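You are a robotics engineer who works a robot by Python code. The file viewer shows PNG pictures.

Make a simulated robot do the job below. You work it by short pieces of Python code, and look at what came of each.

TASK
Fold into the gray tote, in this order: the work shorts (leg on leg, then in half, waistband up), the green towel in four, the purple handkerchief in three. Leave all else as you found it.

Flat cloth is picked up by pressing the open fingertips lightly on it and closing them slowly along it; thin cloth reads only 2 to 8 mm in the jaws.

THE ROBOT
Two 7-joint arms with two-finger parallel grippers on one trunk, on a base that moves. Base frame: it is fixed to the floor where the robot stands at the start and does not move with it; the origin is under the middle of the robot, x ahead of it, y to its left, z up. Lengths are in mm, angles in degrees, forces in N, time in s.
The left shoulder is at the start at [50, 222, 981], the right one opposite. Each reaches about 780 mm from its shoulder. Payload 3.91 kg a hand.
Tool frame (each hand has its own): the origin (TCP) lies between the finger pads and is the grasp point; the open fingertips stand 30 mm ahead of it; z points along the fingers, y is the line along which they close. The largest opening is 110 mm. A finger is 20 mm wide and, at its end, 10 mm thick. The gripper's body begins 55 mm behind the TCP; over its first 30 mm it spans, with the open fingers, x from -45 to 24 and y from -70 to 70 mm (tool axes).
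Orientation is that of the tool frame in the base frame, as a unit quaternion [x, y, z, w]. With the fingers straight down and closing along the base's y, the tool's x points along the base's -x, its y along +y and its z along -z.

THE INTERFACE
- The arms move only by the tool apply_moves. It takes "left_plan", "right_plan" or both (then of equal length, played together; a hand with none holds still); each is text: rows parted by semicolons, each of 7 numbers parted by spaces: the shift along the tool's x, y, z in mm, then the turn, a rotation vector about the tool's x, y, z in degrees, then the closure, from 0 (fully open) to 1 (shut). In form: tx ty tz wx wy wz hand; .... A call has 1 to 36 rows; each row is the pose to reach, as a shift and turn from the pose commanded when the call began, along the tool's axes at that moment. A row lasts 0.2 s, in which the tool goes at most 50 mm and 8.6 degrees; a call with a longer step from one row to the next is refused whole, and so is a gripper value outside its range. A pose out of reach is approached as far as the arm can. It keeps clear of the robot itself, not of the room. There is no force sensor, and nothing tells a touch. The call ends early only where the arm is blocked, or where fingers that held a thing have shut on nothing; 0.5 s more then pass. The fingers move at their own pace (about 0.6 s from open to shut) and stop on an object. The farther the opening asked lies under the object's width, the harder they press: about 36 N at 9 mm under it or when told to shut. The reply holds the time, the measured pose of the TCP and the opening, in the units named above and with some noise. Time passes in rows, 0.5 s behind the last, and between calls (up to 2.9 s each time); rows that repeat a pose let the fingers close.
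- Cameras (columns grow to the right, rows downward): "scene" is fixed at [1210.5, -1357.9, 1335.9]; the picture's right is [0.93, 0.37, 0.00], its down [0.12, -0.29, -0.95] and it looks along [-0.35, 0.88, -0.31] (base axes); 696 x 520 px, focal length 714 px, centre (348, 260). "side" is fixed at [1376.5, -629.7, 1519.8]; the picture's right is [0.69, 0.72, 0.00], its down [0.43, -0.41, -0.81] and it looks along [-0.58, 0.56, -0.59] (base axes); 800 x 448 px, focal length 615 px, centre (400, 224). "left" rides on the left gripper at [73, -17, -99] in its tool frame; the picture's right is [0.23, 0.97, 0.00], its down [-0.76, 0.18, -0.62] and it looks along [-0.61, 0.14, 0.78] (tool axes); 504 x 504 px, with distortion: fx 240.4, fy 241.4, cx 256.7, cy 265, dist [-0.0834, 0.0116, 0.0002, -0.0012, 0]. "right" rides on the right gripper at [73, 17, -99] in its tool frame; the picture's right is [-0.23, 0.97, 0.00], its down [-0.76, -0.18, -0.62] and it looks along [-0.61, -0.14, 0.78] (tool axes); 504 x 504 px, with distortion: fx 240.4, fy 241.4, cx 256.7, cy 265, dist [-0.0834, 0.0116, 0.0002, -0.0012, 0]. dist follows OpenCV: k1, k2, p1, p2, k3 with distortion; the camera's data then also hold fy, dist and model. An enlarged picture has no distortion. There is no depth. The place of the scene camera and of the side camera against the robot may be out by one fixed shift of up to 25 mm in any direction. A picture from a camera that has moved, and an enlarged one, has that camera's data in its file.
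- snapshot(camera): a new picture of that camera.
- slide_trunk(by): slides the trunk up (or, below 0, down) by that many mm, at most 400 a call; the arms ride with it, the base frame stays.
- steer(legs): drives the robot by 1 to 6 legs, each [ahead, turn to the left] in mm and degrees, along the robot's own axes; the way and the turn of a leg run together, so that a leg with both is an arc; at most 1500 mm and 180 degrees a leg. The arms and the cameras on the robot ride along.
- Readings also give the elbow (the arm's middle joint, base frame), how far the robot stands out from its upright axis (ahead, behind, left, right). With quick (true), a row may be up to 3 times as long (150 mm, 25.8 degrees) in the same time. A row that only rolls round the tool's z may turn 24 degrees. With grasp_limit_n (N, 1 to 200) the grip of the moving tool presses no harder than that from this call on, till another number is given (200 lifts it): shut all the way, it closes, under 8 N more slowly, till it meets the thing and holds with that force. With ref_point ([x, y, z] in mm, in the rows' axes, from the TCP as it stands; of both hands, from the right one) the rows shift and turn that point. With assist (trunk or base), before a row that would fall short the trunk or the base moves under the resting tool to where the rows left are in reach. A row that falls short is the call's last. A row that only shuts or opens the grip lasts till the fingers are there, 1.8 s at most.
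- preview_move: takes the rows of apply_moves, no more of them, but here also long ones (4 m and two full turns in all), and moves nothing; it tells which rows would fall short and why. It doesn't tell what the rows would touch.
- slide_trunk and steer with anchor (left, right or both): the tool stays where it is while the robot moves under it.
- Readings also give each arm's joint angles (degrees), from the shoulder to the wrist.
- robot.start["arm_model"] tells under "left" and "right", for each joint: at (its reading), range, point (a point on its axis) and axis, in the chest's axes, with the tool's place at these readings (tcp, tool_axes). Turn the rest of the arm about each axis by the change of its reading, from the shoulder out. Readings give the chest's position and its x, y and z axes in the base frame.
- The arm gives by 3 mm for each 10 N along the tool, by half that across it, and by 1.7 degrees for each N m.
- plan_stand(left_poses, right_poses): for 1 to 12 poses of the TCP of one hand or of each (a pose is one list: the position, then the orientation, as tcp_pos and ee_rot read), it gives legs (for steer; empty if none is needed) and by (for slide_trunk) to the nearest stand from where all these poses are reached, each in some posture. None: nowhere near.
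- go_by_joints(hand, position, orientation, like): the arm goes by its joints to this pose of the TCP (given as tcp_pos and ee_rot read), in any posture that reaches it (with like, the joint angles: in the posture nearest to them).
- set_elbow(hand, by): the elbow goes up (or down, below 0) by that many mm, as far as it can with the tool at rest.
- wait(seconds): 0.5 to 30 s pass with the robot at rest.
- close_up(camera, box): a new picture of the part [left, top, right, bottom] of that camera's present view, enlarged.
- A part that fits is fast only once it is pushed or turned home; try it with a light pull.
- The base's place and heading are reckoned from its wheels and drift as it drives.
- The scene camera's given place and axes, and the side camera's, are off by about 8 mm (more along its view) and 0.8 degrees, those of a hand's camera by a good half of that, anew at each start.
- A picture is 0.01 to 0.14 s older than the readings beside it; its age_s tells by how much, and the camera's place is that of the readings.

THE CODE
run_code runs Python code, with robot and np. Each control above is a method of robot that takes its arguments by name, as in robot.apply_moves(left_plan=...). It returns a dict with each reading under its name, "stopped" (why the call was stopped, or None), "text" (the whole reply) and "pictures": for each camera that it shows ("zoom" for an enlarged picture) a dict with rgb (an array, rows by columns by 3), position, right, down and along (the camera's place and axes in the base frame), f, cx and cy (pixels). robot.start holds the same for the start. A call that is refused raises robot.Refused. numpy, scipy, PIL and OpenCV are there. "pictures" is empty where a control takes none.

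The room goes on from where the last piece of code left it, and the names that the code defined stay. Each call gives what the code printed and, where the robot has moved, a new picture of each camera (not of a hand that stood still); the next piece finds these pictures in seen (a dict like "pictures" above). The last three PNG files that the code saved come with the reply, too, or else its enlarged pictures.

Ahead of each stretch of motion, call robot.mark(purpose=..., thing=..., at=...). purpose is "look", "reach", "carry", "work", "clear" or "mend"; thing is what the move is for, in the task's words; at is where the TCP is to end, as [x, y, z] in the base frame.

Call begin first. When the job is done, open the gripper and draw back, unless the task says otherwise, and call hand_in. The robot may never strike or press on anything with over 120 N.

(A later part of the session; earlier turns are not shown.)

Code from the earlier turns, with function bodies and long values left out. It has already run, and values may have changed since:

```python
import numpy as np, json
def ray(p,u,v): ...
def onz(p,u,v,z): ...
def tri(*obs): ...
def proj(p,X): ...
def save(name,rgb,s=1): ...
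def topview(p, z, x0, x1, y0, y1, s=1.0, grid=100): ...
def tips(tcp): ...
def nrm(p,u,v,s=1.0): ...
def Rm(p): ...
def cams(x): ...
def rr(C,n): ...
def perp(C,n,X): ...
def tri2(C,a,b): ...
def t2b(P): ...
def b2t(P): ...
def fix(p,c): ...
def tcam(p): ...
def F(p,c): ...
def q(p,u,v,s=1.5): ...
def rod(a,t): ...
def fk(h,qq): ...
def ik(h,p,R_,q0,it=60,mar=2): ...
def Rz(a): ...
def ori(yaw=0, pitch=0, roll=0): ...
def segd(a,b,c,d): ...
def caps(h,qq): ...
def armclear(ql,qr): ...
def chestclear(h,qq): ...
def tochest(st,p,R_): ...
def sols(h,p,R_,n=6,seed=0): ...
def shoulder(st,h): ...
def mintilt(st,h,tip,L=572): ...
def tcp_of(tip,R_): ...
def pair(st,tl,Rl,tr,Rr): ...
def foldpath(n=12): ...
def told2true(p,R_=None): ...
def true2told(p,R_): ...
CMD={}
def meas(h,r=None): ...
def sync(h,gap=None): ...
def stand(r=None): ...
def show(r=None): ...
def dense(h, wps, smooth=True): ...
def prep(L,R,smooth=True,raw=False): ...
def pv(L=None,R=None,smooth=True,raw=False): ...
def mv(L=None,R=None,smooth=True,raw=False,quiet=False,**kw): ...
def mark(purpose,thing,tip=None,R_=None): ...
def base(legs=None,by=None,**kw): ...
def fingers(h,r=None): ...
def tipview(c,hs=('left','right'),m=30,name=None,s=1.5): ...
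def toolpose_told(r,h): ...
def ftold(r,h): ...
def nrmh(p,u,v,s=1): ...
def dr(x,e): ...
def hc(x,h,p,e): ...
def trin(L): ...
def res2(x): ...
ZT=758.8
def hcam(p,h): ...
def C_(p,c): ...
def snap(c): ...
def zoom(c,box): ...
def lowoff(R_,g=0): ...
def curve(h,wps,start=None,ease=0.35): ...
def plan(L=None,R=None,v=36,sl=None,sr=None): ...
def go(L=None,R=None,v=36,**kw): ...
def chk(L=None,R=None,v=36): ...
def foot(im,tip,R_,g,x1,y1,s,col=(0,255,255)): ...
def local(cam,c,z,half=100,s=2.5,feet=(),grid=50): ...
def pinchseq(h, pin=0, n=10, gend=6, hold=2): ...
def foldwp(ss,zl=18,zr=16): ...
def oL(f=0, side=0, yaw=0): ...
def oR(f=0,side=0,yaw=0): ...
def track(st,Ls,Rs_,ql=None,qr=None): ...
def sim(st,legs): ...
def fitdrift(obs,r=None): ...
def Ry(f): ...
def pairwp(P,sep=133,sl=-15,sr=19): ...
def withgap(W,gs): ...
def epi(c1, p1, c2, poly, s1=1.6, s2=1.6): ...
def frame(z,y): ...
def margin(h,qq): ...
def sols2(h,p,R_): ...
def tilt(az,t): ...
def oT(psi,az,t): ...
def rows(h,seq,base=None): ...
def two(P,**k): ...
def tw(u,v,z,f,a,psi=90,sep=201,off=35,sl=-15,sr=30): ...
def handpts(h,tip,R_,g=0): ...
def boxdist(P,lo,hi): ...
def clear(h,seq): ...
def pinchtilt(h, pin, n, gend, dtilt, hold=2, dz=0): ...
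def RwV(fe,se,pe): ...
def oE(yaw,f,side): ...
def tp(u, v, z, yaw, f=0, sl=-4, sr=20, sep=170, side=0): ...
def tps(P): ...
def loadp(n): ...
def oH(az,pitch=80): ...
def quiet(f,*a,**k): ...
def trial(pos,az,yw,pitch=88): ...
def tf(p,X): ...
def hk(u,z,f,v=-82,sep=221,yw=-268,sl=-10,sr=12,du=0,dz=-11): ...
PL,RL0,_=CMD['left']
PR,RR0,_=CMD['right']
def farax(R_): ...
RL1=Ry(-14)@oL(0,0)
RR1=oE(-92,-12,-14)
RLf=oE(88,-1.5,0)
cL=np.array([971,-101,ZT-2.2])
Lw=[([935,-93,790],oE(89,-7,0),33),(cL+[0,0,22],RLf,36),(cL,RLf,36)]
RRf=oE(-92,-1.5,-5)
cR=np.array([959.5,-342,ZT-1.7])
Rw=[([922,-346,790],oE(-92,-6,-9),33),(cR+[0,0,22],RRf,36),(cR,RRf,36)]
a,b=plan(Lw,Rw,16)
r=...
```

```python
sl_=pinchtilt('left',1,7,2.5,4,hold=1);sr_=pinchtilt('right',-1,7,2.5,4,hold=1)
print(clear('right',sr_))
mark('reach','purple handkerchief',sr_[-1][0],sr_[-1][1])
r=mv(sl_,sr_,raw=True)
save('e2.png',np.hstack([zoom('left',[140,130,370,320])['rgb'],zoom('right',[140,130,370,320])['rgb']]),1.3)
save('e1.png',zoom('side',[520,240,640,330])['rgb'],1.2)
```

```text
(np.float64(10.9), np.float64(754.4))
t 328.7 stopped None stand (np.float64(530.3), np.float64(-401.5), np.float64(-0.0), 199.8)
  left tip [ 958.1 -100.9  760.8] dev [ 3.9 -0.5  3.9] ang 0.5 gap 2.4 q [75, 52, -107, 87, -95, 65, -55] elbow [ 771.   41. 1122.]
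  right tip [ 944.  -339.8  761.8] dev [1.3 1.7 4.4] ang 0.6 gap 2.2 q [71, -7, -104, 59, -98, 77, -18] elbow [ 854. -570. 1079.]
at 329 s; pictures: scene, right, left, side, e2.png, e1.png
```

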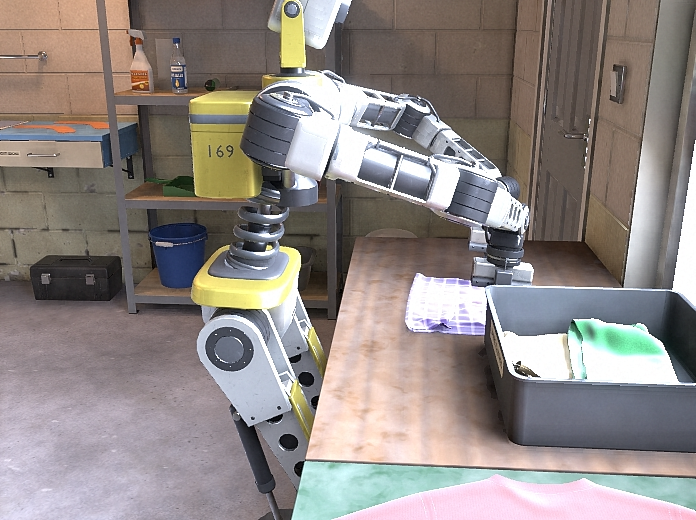

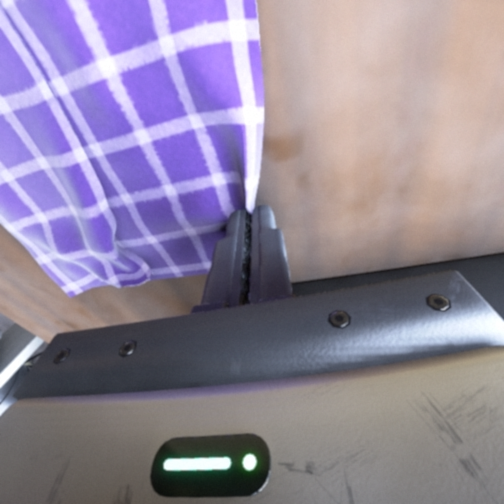

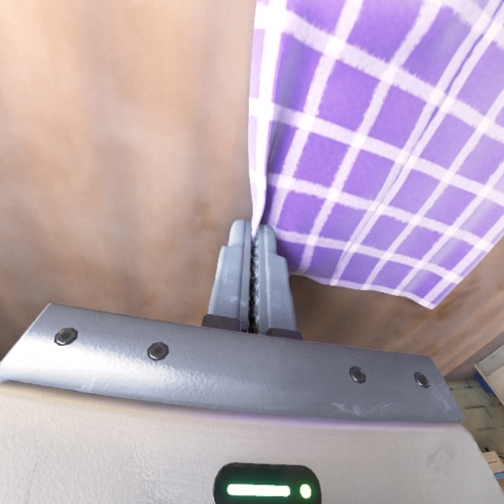

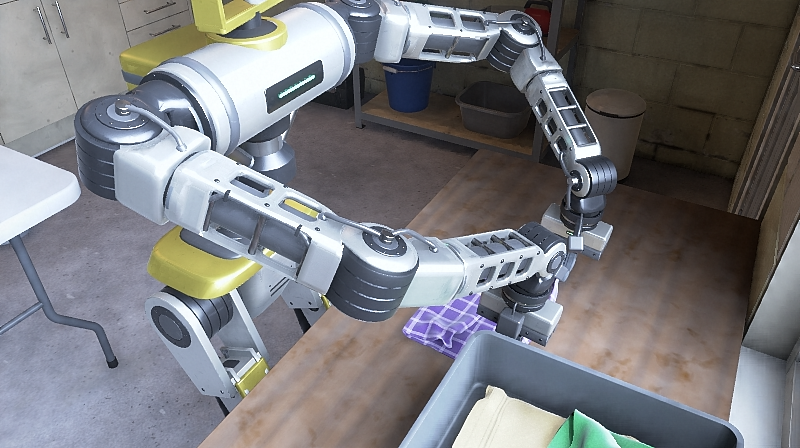

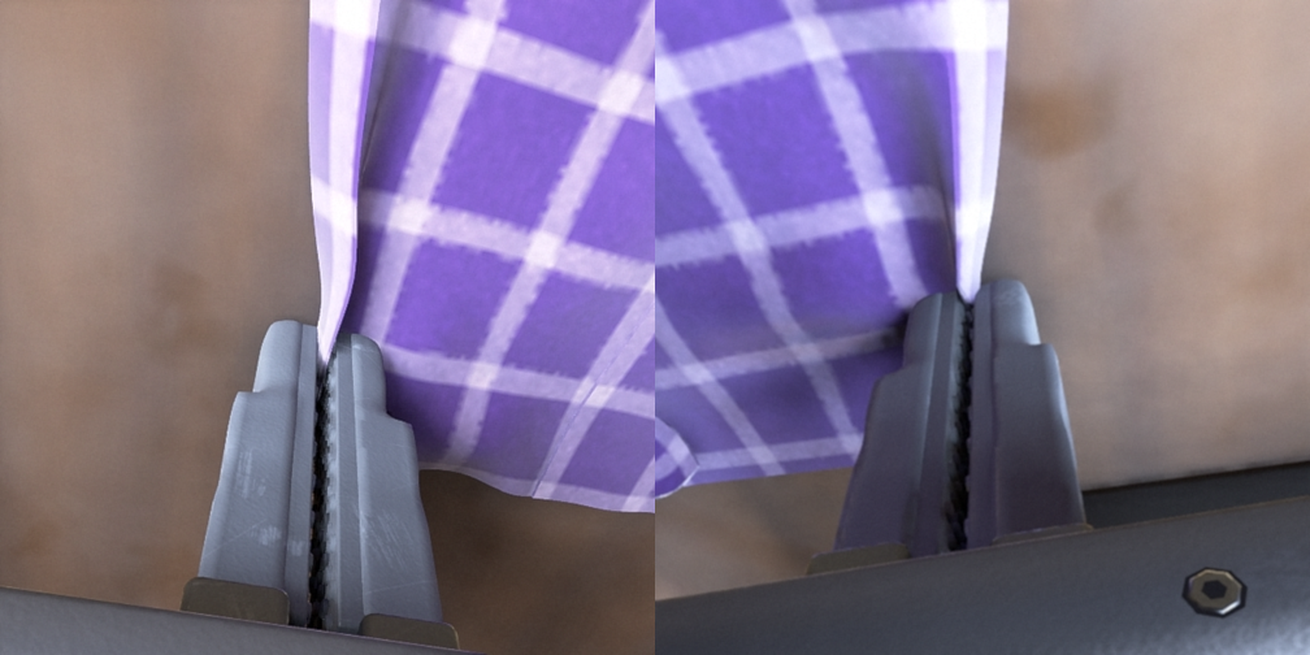

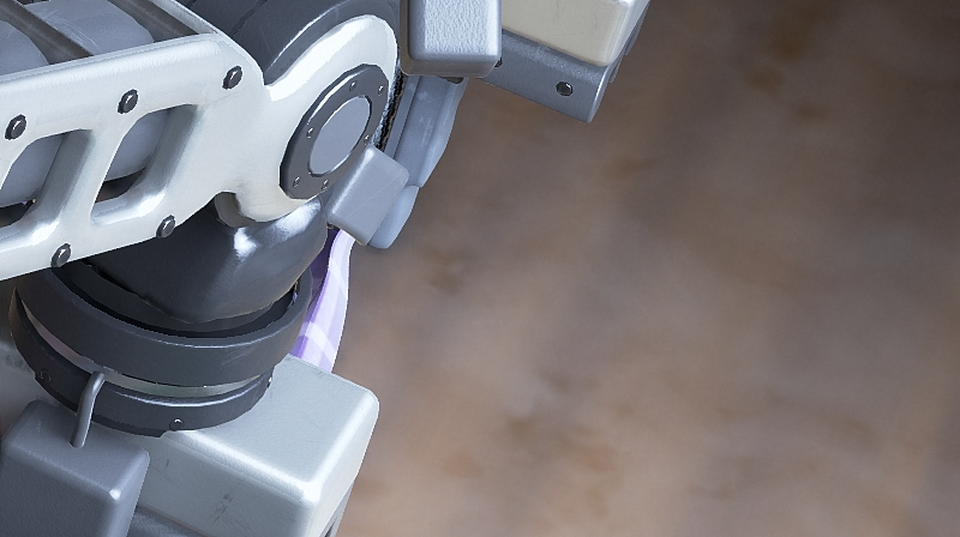

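```python
Lw=[([948,-100,795],oE(88,-2,0),0),([900,-97,822],oE(88,8,0),0),([855,-93,802],oE(87,17,0),0),([826,-90,774],oE(87,22,0),0)]
Rw=[([934,-341,796],oE(-92,-2,-5),0),([886,-338,824],oE(-92,8,-4),0),([841,-334,804],oE(-93,17,-2),0),([811,-331,776],oE(-93,22,0),0)]
a,b=plan(Lw,Rw,18);print([round(np.linalg.norm(x[0]-y[0])) for x,y in zip(a,b)],clear('left',a),clear('right',b))
r=pv(a,b,raw=True)
if 'short' not in r['text'] and clear('right',b)[0]>8:
    mark('work','purple handkerchief',Rw[-1][0],Rw[-1][1])
    r=mv(a,b,raw=True)
    S=snap('side');Rc=snap('right');Lc=snap('left')
    save('e1.png',np.hstack([topview(Lc,ZT+5,720,960,-400,-30,1.8,50),topview(Rc,ZT+5,720,960,-400,-30,1.8,50)]))
    save('e3.png',zoom('scene',[380,250,510,350])['rgb'],1.5)
    save('e2.png',zoom('side',[380,200,590,380])['rgb'],1.5)
```

```text
[241, 241, 241, 241, 241, 241, 241, 241, 241, 241, 241, 241] (np.float64(196.3), np.float64(768.1)) (np.float64(11.3), np.float64(767.8))
left max step [19.8  3.4] rows 12
right max step [20.   3.5] rows 12
every row is in reach
t 331.5 stopped None stand (np.float64(530.3), np.float64(-401.5), np.float64(-0.0), 199.8)
  left tip [827.1 -90.3 774.3] dev [ 1.1 -0.3  0.3] ang 0.3 gap 2.4 q [62, 82, -114, 132, -158, 50, -14] elbow [ 626.  113. 1147.]
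  right tip [ 809.5 -329.3  776.9] dev [-1.5  1.7  0.9] ang 0.5 gap 2.2 q [73, -8, -119, 106, -133, 83, 40] elbow [ 856. -567. 1085.]
code3:11: RuntimeWarning: overflow encountered in cast
  uv=proj(p,P).astype(np.float32)
at 332 s; pictures: scene, right, left, side, e1.png, e3.png, e2.png
```

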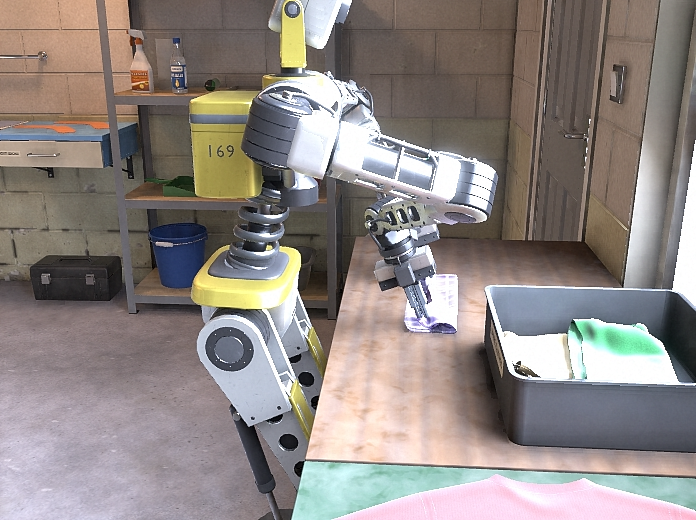

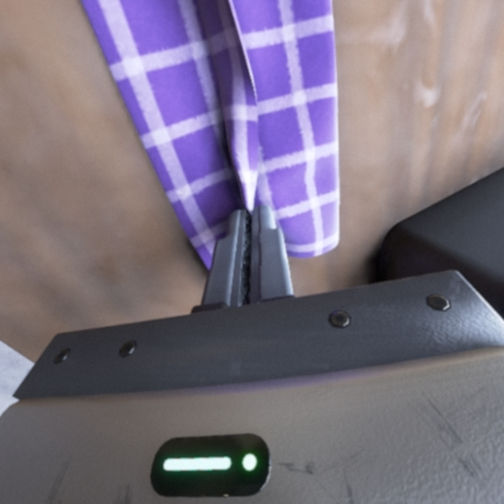

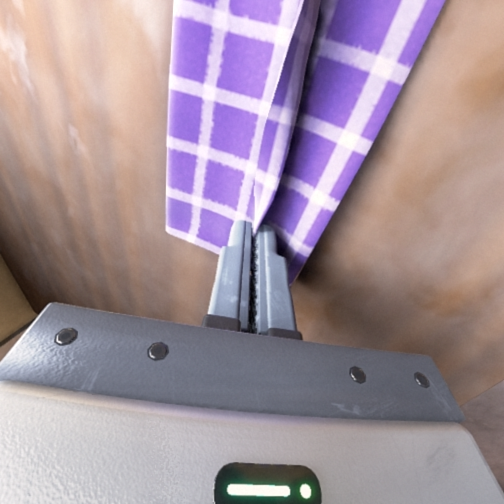

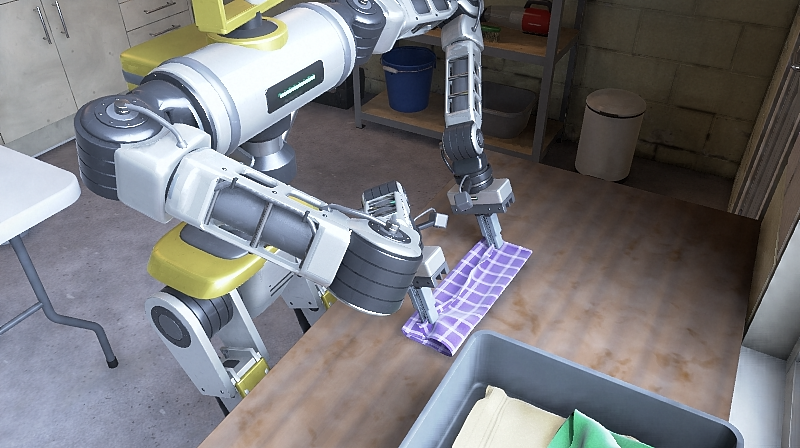

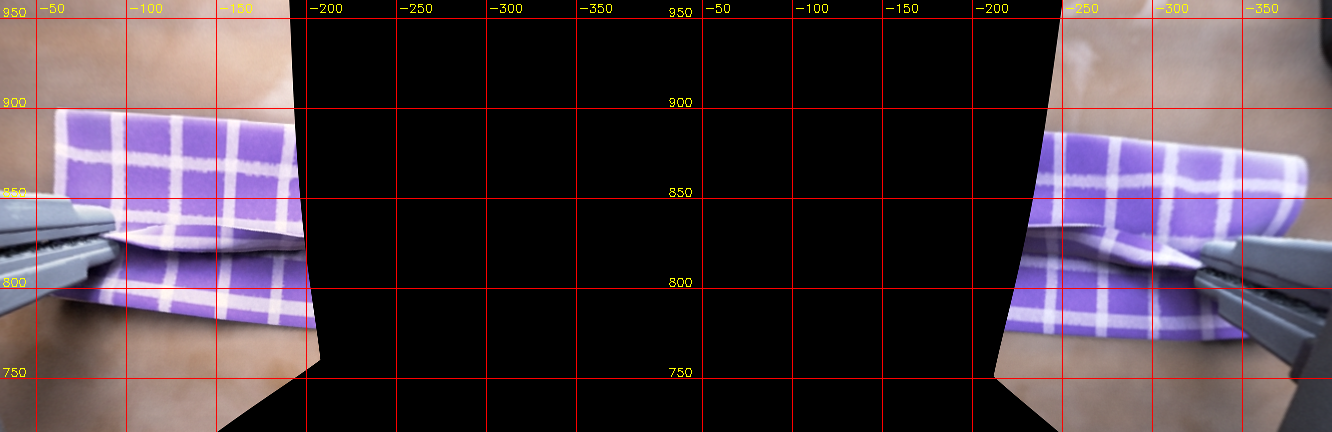

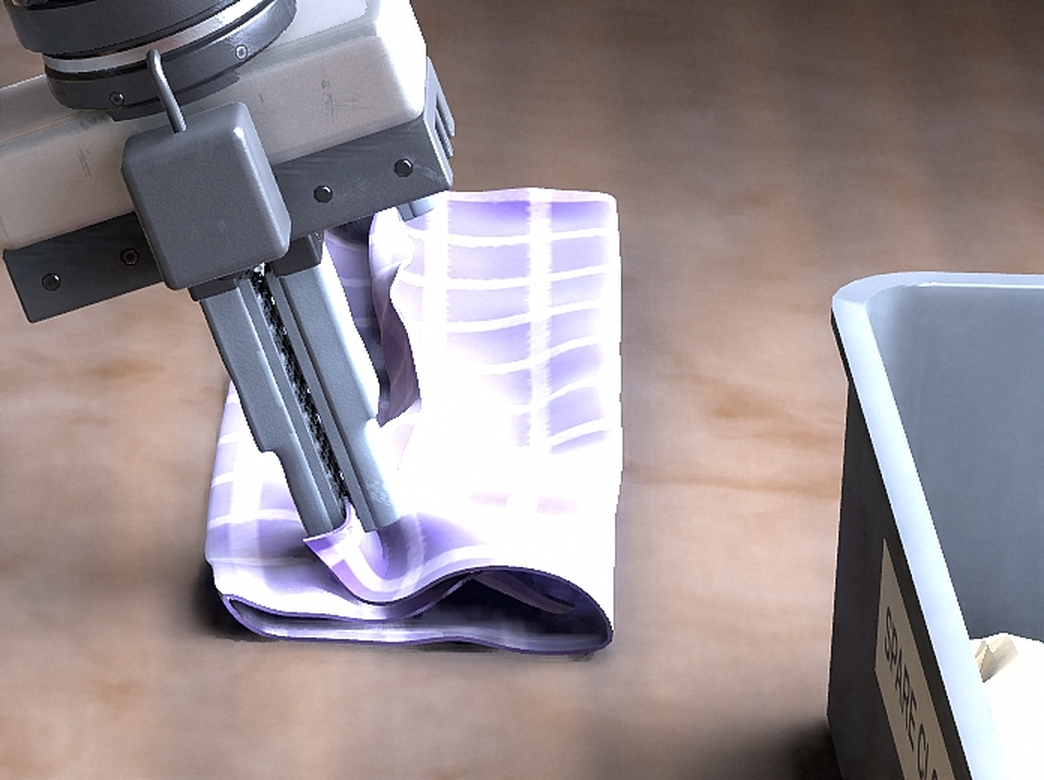

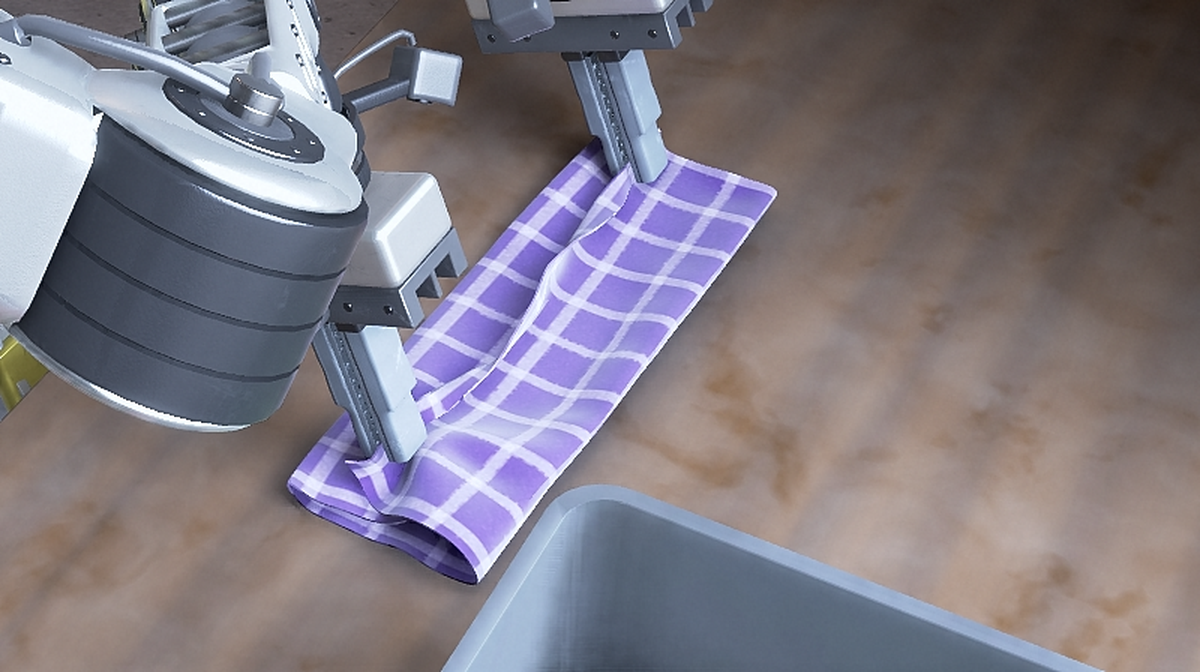

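```python
Lw=[([817,-89.5,775],oE(87,24,0),0)];Rw=[([802,-330.5,777],oE(-93,24,0),0)]
a,b=plan(Lw,Rw,6)
Lw2=[([809,-89,776],oE(87,20,0),14),([795,-88,775],oE(87,13,0),20),([780,-88,776],oE(87,8,0),22)]
Rw2=[([794,-330,778],oE(-93,20,0),14),([780,-329,777],oE(-93,13,0),20),([765,-329,778],oE(-93,8,0),22)]
a2,b2=plan(Lw2,Rw2,16,a[-1],b[-1])
Lw3=[([785,-105,815],oE(87,2,-3),34),([850,-135,830],oE(87,-1,-8),46)]
Rw3=[([770,-320,815],oE(-93,2,3),34),([838,-305,830],oE(-93,-1,8),46)]
a3,b3=plan(Lw3,Rw3,26,a2[-1],b2[-1])
r=pv(a+a2+a3,b+b2+b3,raw=True)
if 'short' not in r['text']:
    mark('work','purple handkerchief',Rw2[-1][0],Rw2[-1][1])
    r=mv(a+a2,b+b2,raw=True)
    save('e3.png',zoom('scene',[380,250,510,350])['rgb'],1.5)
    save('e2.png',zoom('side',[380,200,590,380])['rgb'],1.5)
```

```text
left max step [28.3  4.2] rows 13
right max step [27.4  4.2] rows 13
every row is in reach
t 336.9 stopped None stand (np.float64(530.3), np.float64(-401.5), np.float64(-0.0), 199.9)
  left tip [781.1 -88.4 776. ] dev [ 1.1 -0.4  0. ] ang 0.3 gap 20.6 q [-32, 57, -2, 133, -141, 79, -56] elbow [ 512.   70. 1033.]
  right tip [ 764.  -327.3  778.4] dev [-1.   1.7  0.4] ang 0.1 gap 23.0 q [71, -6, -114, 107, -123, 80, 34] elbow [ 854. -578. 1076.]
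at 337 s; pictures: scene, right, left, side, e3.png, e2.png
```

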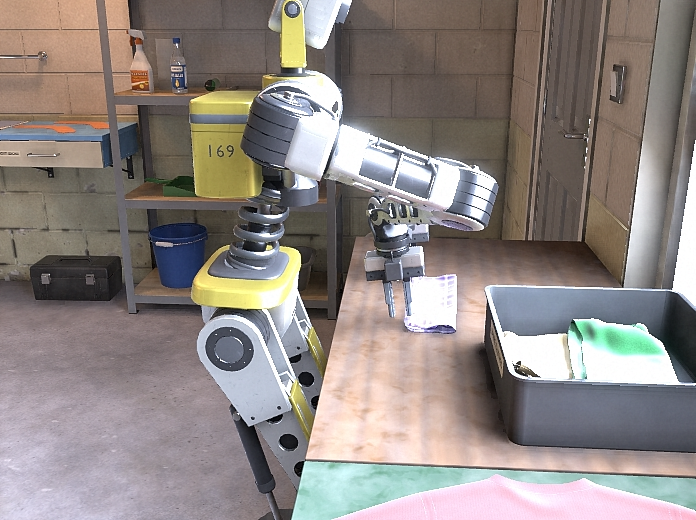

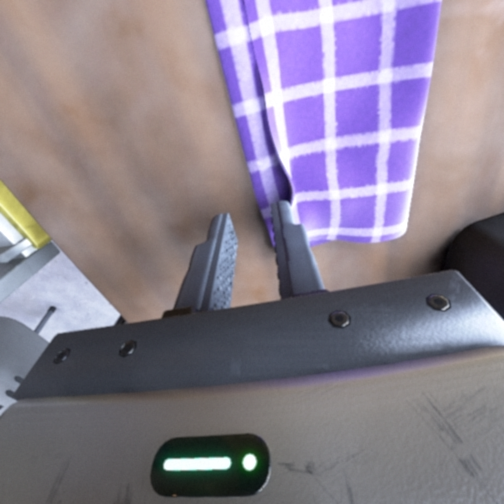

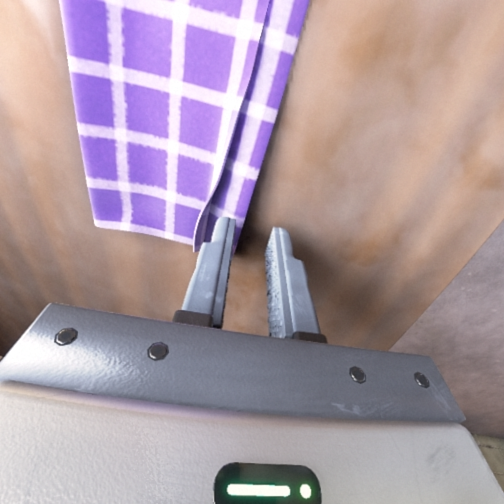

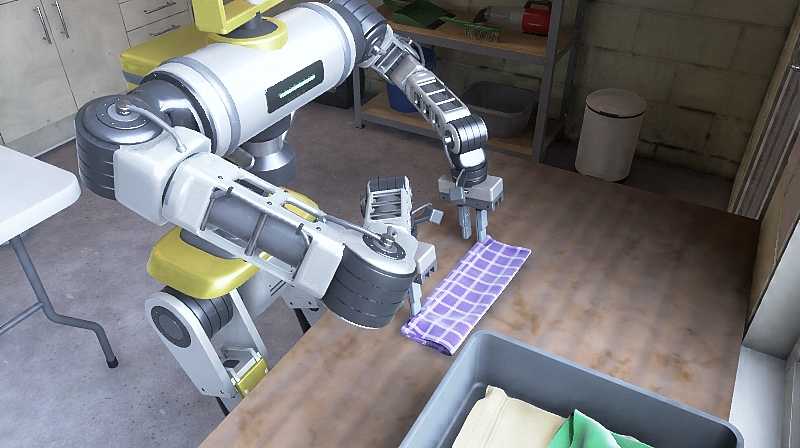

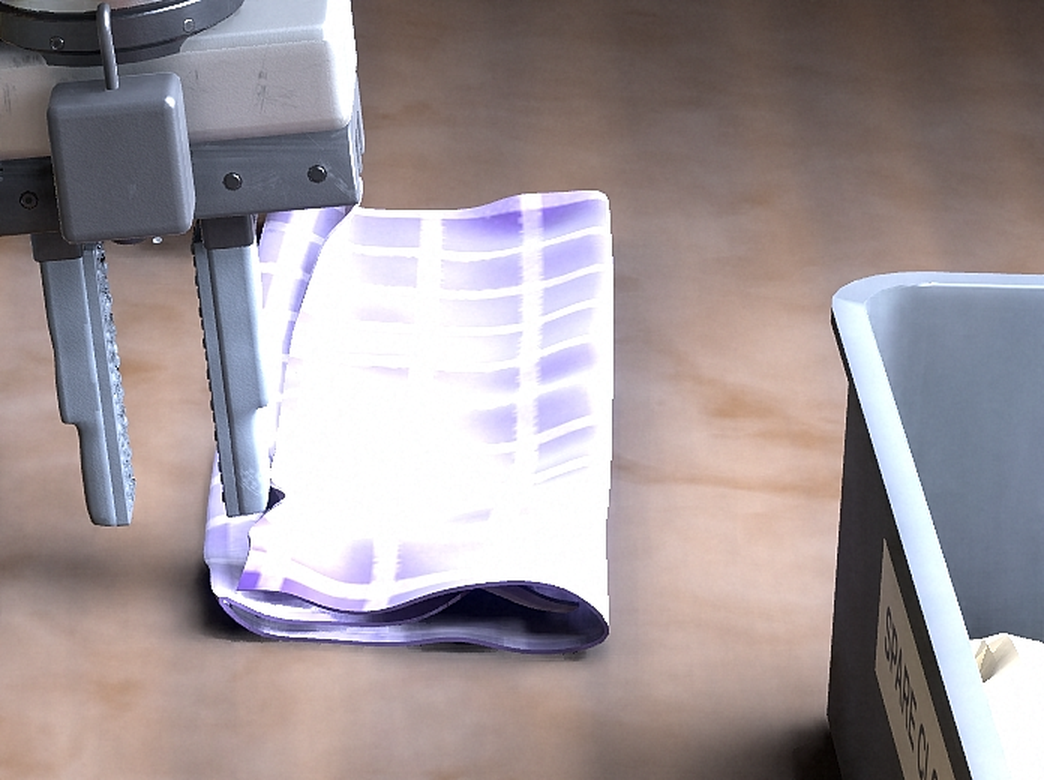

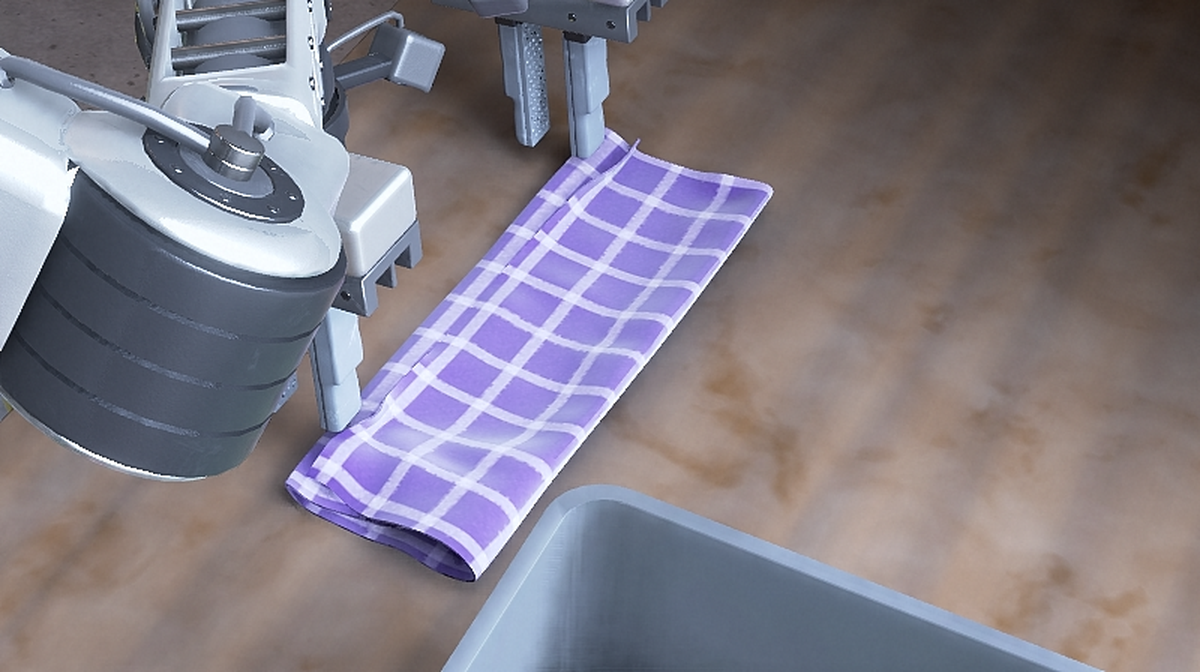

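```python
S=snap('side');Rc=snap('right');Lc=snap('left')
with np.errstate(all='ignore'):
    save('e1.png',topview(S,ZT+8,740,920,-400,-40,3,20))
    save('e2.png',np.hstack([topview(Lc,ZT+8,740,920,-220,-40,3,20),topview(Rc,ZT+8,740,920,-400,-220,3,20)]))
```

```text
at 337 s; pictures: e1.png, e2.png
```

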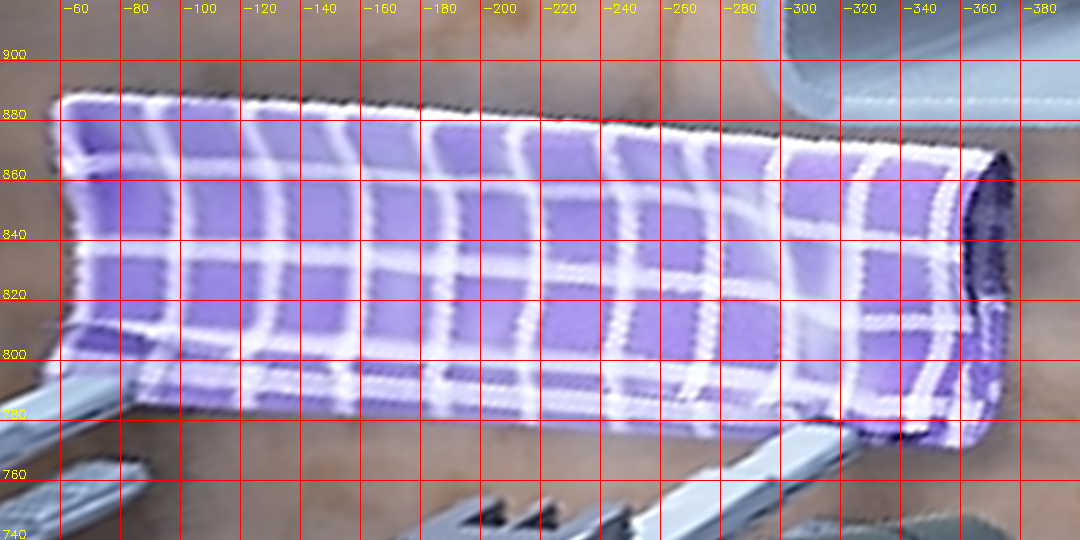

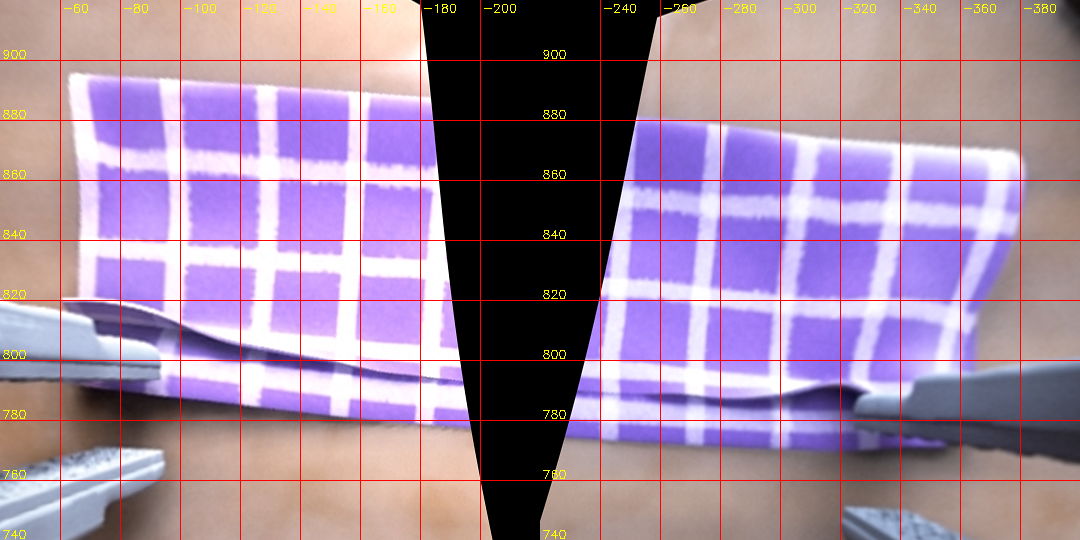

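```python
def hp(u,v,z,f,yaw=-4,sl=-9,sr=11,sep=178,g=0,dzr=0):
    M=Rz(yaw);c=np.array([u,v,z],float);e=M@[0,sep/2,0]
    return (c+e,M@oE(90,f,sl),g),(c-e+[0,0,dzr],M@oE(-90,f,sr),g)
def hps(P):
    W=[hp(*p[0],**p[1]) for p in P];return [w[0] for w in W],[w[1] for w in W]
Lw,Rw=hps([((793.5,-217,795,4.5),dict(g=46)),((793.5,-217,ZT+0.6,4.5),dict(g=48,dzr=0.3))])
Lw=[([780,-100,792],oE(87,6,-3),32)]+Lw;Rw=[([768,-320,793],oE(-93,6,4),32)]+Rw
a,b=plan(Lw,Rw,16)
Lc_,Rc_=hps([((812,-217,763,8),{}),((835,-225,860,8),{}),((900,-300,965,10),{}),((1050,-480,985,14),dict(yaw=-5)),((1165,-566,930,20),dict(yaw=-6)),((1165,-566,875,20),dict(yaw=-6)),((1108,-562,826,28),dict(yaw=-6,sl=-5,sr=15))])
r=pv(a+[list(x) for x in Lc_],b+[list(x) for x in Rc_],raw=True)
print(clear('left',Lc_),clear('right',Rc_))
if 'short' not in r['text']:
    mark('reach','purple handkerchief',Rw[-1][0],Rw[-1][1])
    r=mv(a,b,raw=True)
    save('e2.png',np.hstack([zoom('left',[120,110,390,330])['rgb'],zoom('right',[120,110,390,330])['rgb']]),1.3)
```

```text
left max step [234.8   9. ] rows 14
right max step [232.5   8.9] rows 14
left hand would fall short: row 13 (row 13: joint 2 at its end (1 is at the shoulder); short by 27.0 mm and 0.0 degrees; another posture of the arm reaches the last pose; with assist the robot looks for a place from which the rows are in reach)
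(np.float64(10.1), np.float64(760.1)) (np.float64(41.5), np.float64(759.7))
at 337 s; pictures: scene, side
```

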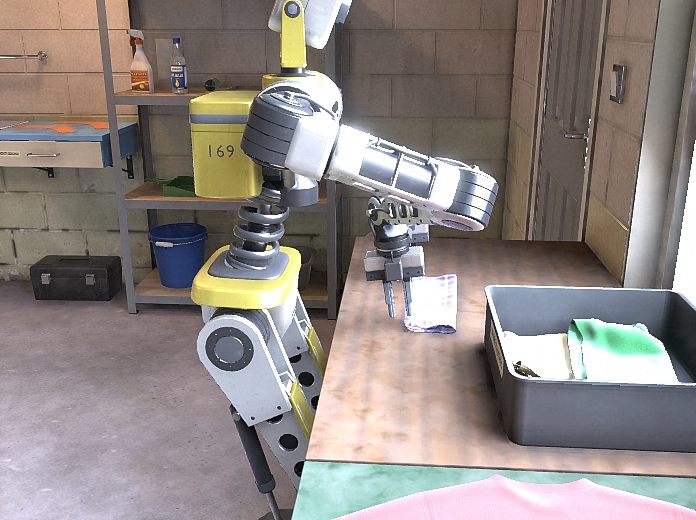

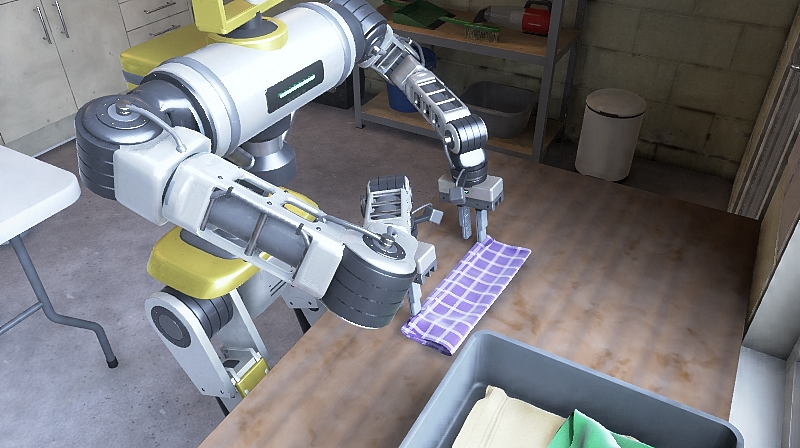

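```python
Lc_,Rc_=hps([((812,-217,763,8),{}),((835,-225,860,8),{}),((900,-300,965,10),{}),((1050,-480,985,18),dict(yaw=-5,sl=-12,sr=9)),((1160,-566,930,26),dict(yaw=-6,sl=-15,sr=7)),((1160,-566,875,26),dict(yaw=-6,sl=-15,sr=7)),((1132,-564,848,27),dict(yaw=-6,sl=-10,sr=11)),((1108,-562,826,28),dict(yaw=-6,sl=-5,sr=15))])
r=pv(a+[list(x) for x in Lc_],b+[list(x) for x in Rc_],raw=True)
print(clear('left',Lc_),clear('right',Rc_))
if 'short' not in r['text']:
    mark('reach','purple handkerchief',Rw[-1][0],Rw[-1][1])
    r=mv(a,b,raw=True)
    save('e2.png',np.hstack([zoom('left',[120,110,390,330])['rgb'],zoom('right',[120,110,390,330])['rgb']]),1.3)
```

```text
left max step [232.3   8.7] rows 15
right max step [230.3   8.4] rows 15
every row is in reach
(np.float64(10.1), np.float64(760.1)) (np.float64(41.5), np.float64(759.7))
t 338.8 stopped None stand (np.float64(530.3), np.float64(-401.5), np.float64(-0.0), 200.5)
  left tip [ 801.  -128.5  763.6] dev [ 1.3 -0.3  4.2] ang 0.3 gap 46.8 q [-18, 53, -10, 126, -131, 80, -61] elbow [ 541.   55. 1002.]
  right tip [ 786.2 -304.5  764.1] dev [-1.1  1.3  4.4] ang 0.3 gap 46.8 q [68, 0, -112, 104, -127, 67, 28] elbow [ 852. -608. 1063.]
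at 339 s; pictures: scene, right, left, side, e2.png
```

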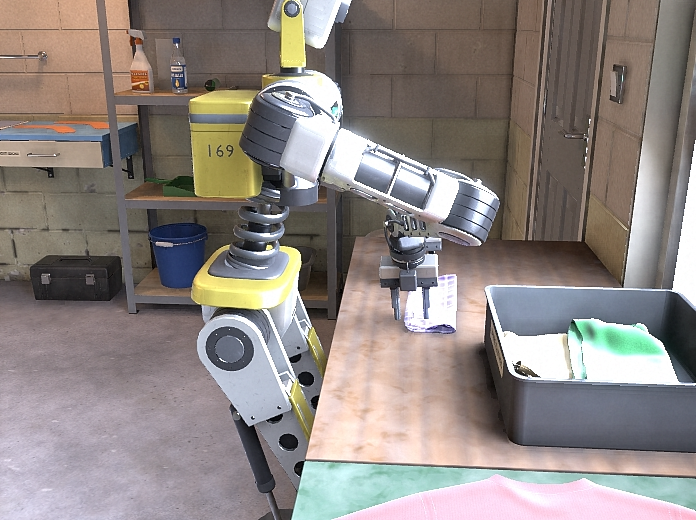

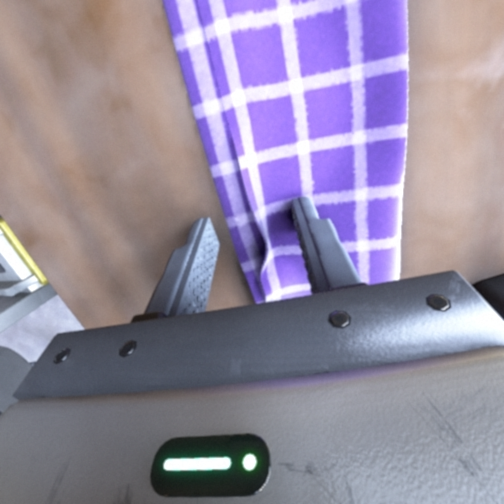

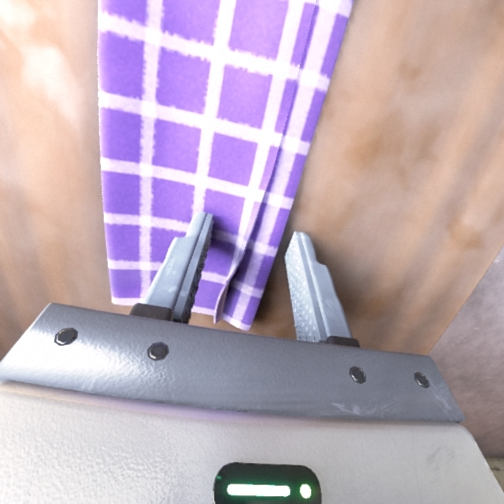

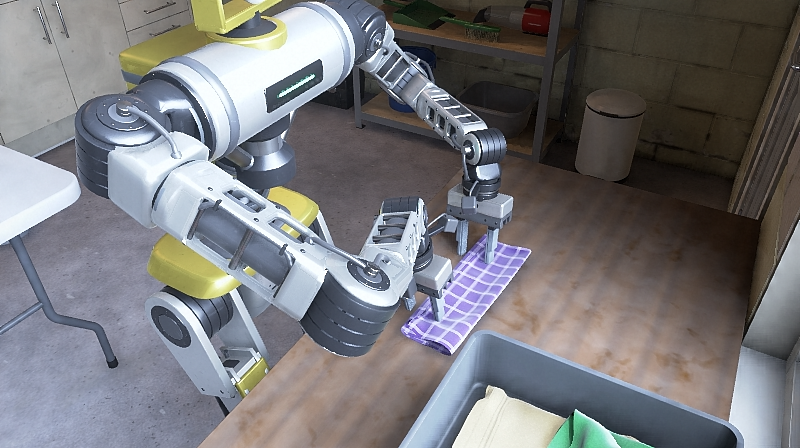

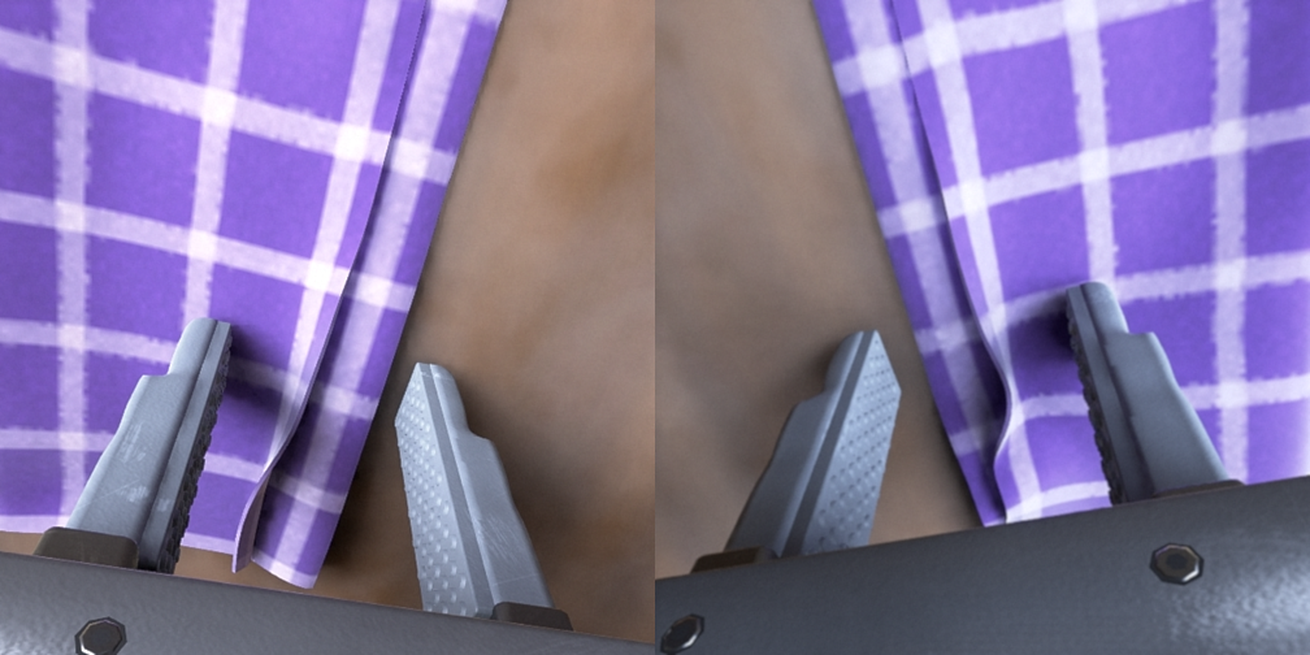

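```python
sl_=pinchtilt('left',-1,7,5,4,hold=1);sr_=pinchtilt('right',1,7,5,4,hold=1)
mark('reach','purple handkerchief',sr_[-1][0],sr_[-1][1])
r=mv(sl_,sr_,raw=True)
save('e2.png',np.hstack([zoom('left',[120,110,390,330])['rgb'],zoom('right',[120,110,390,330])['rgb']]),1.3)
if min(r['left_finger_gap'],r['right_finger_gap'])>2.5:
    Lw,Rw=hps([((822,-218,805,8),{}),((838,-226,862,8),{})])
    mark('carry','purple handkerchief',Rw[-1][0],Rw[-1][1])
    r=go(Lw,Rw,v=20)
    save('e3.png',zoom('scene',[380,240,510,340])['rgb'],1.5)
    save('e1.png',zoom('side',[400,190,610,370])['rgb'],1.5)
```

```text
t 340.8 stopped None stand (np.float64(530.3), np.float64(-401.5), np.float64(-0.0), 200.0)
  left tip [ 821.1 -130.1  763.4] dev [-0.  -0.4  2.5] ang 0.4 gap 8.4 q [-17, 52, -11, 125, -134, 78, -61] elbow [543.  51. 996.]
  right tip [ 806.2 -304.6  764.3] dev [-2.5  2.7  3.1] ang 0.7 gap 2.6 q [69, 1, -113, 103, -130, 67, 29] elbow [ 854. -610. 1065.]
t 342.5 stopped None stand (np.float64(530.3), np.float64(-401.5), np.float64(-0.0), 200.9)
  left tip [ 845.5 -137.2  862.7] dev [1.3 0.  0.7] ang 0.6 gap 8.2 q [-3, 56, -7, 133, -120, 94, -54] elbow [ 589.   65. 1011.]
  right tip [ 830.7 -313.5  862.3] dev [-1.1  1.3  0.3] ang 0.2 gap 2.6 q [80, 4, -103, 111, -116, 74, 25] elbow [ 872. -628. 1126.]
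at 344 s; pictures: scene, right, left, side, e2.png, e3.png, e1.png
```

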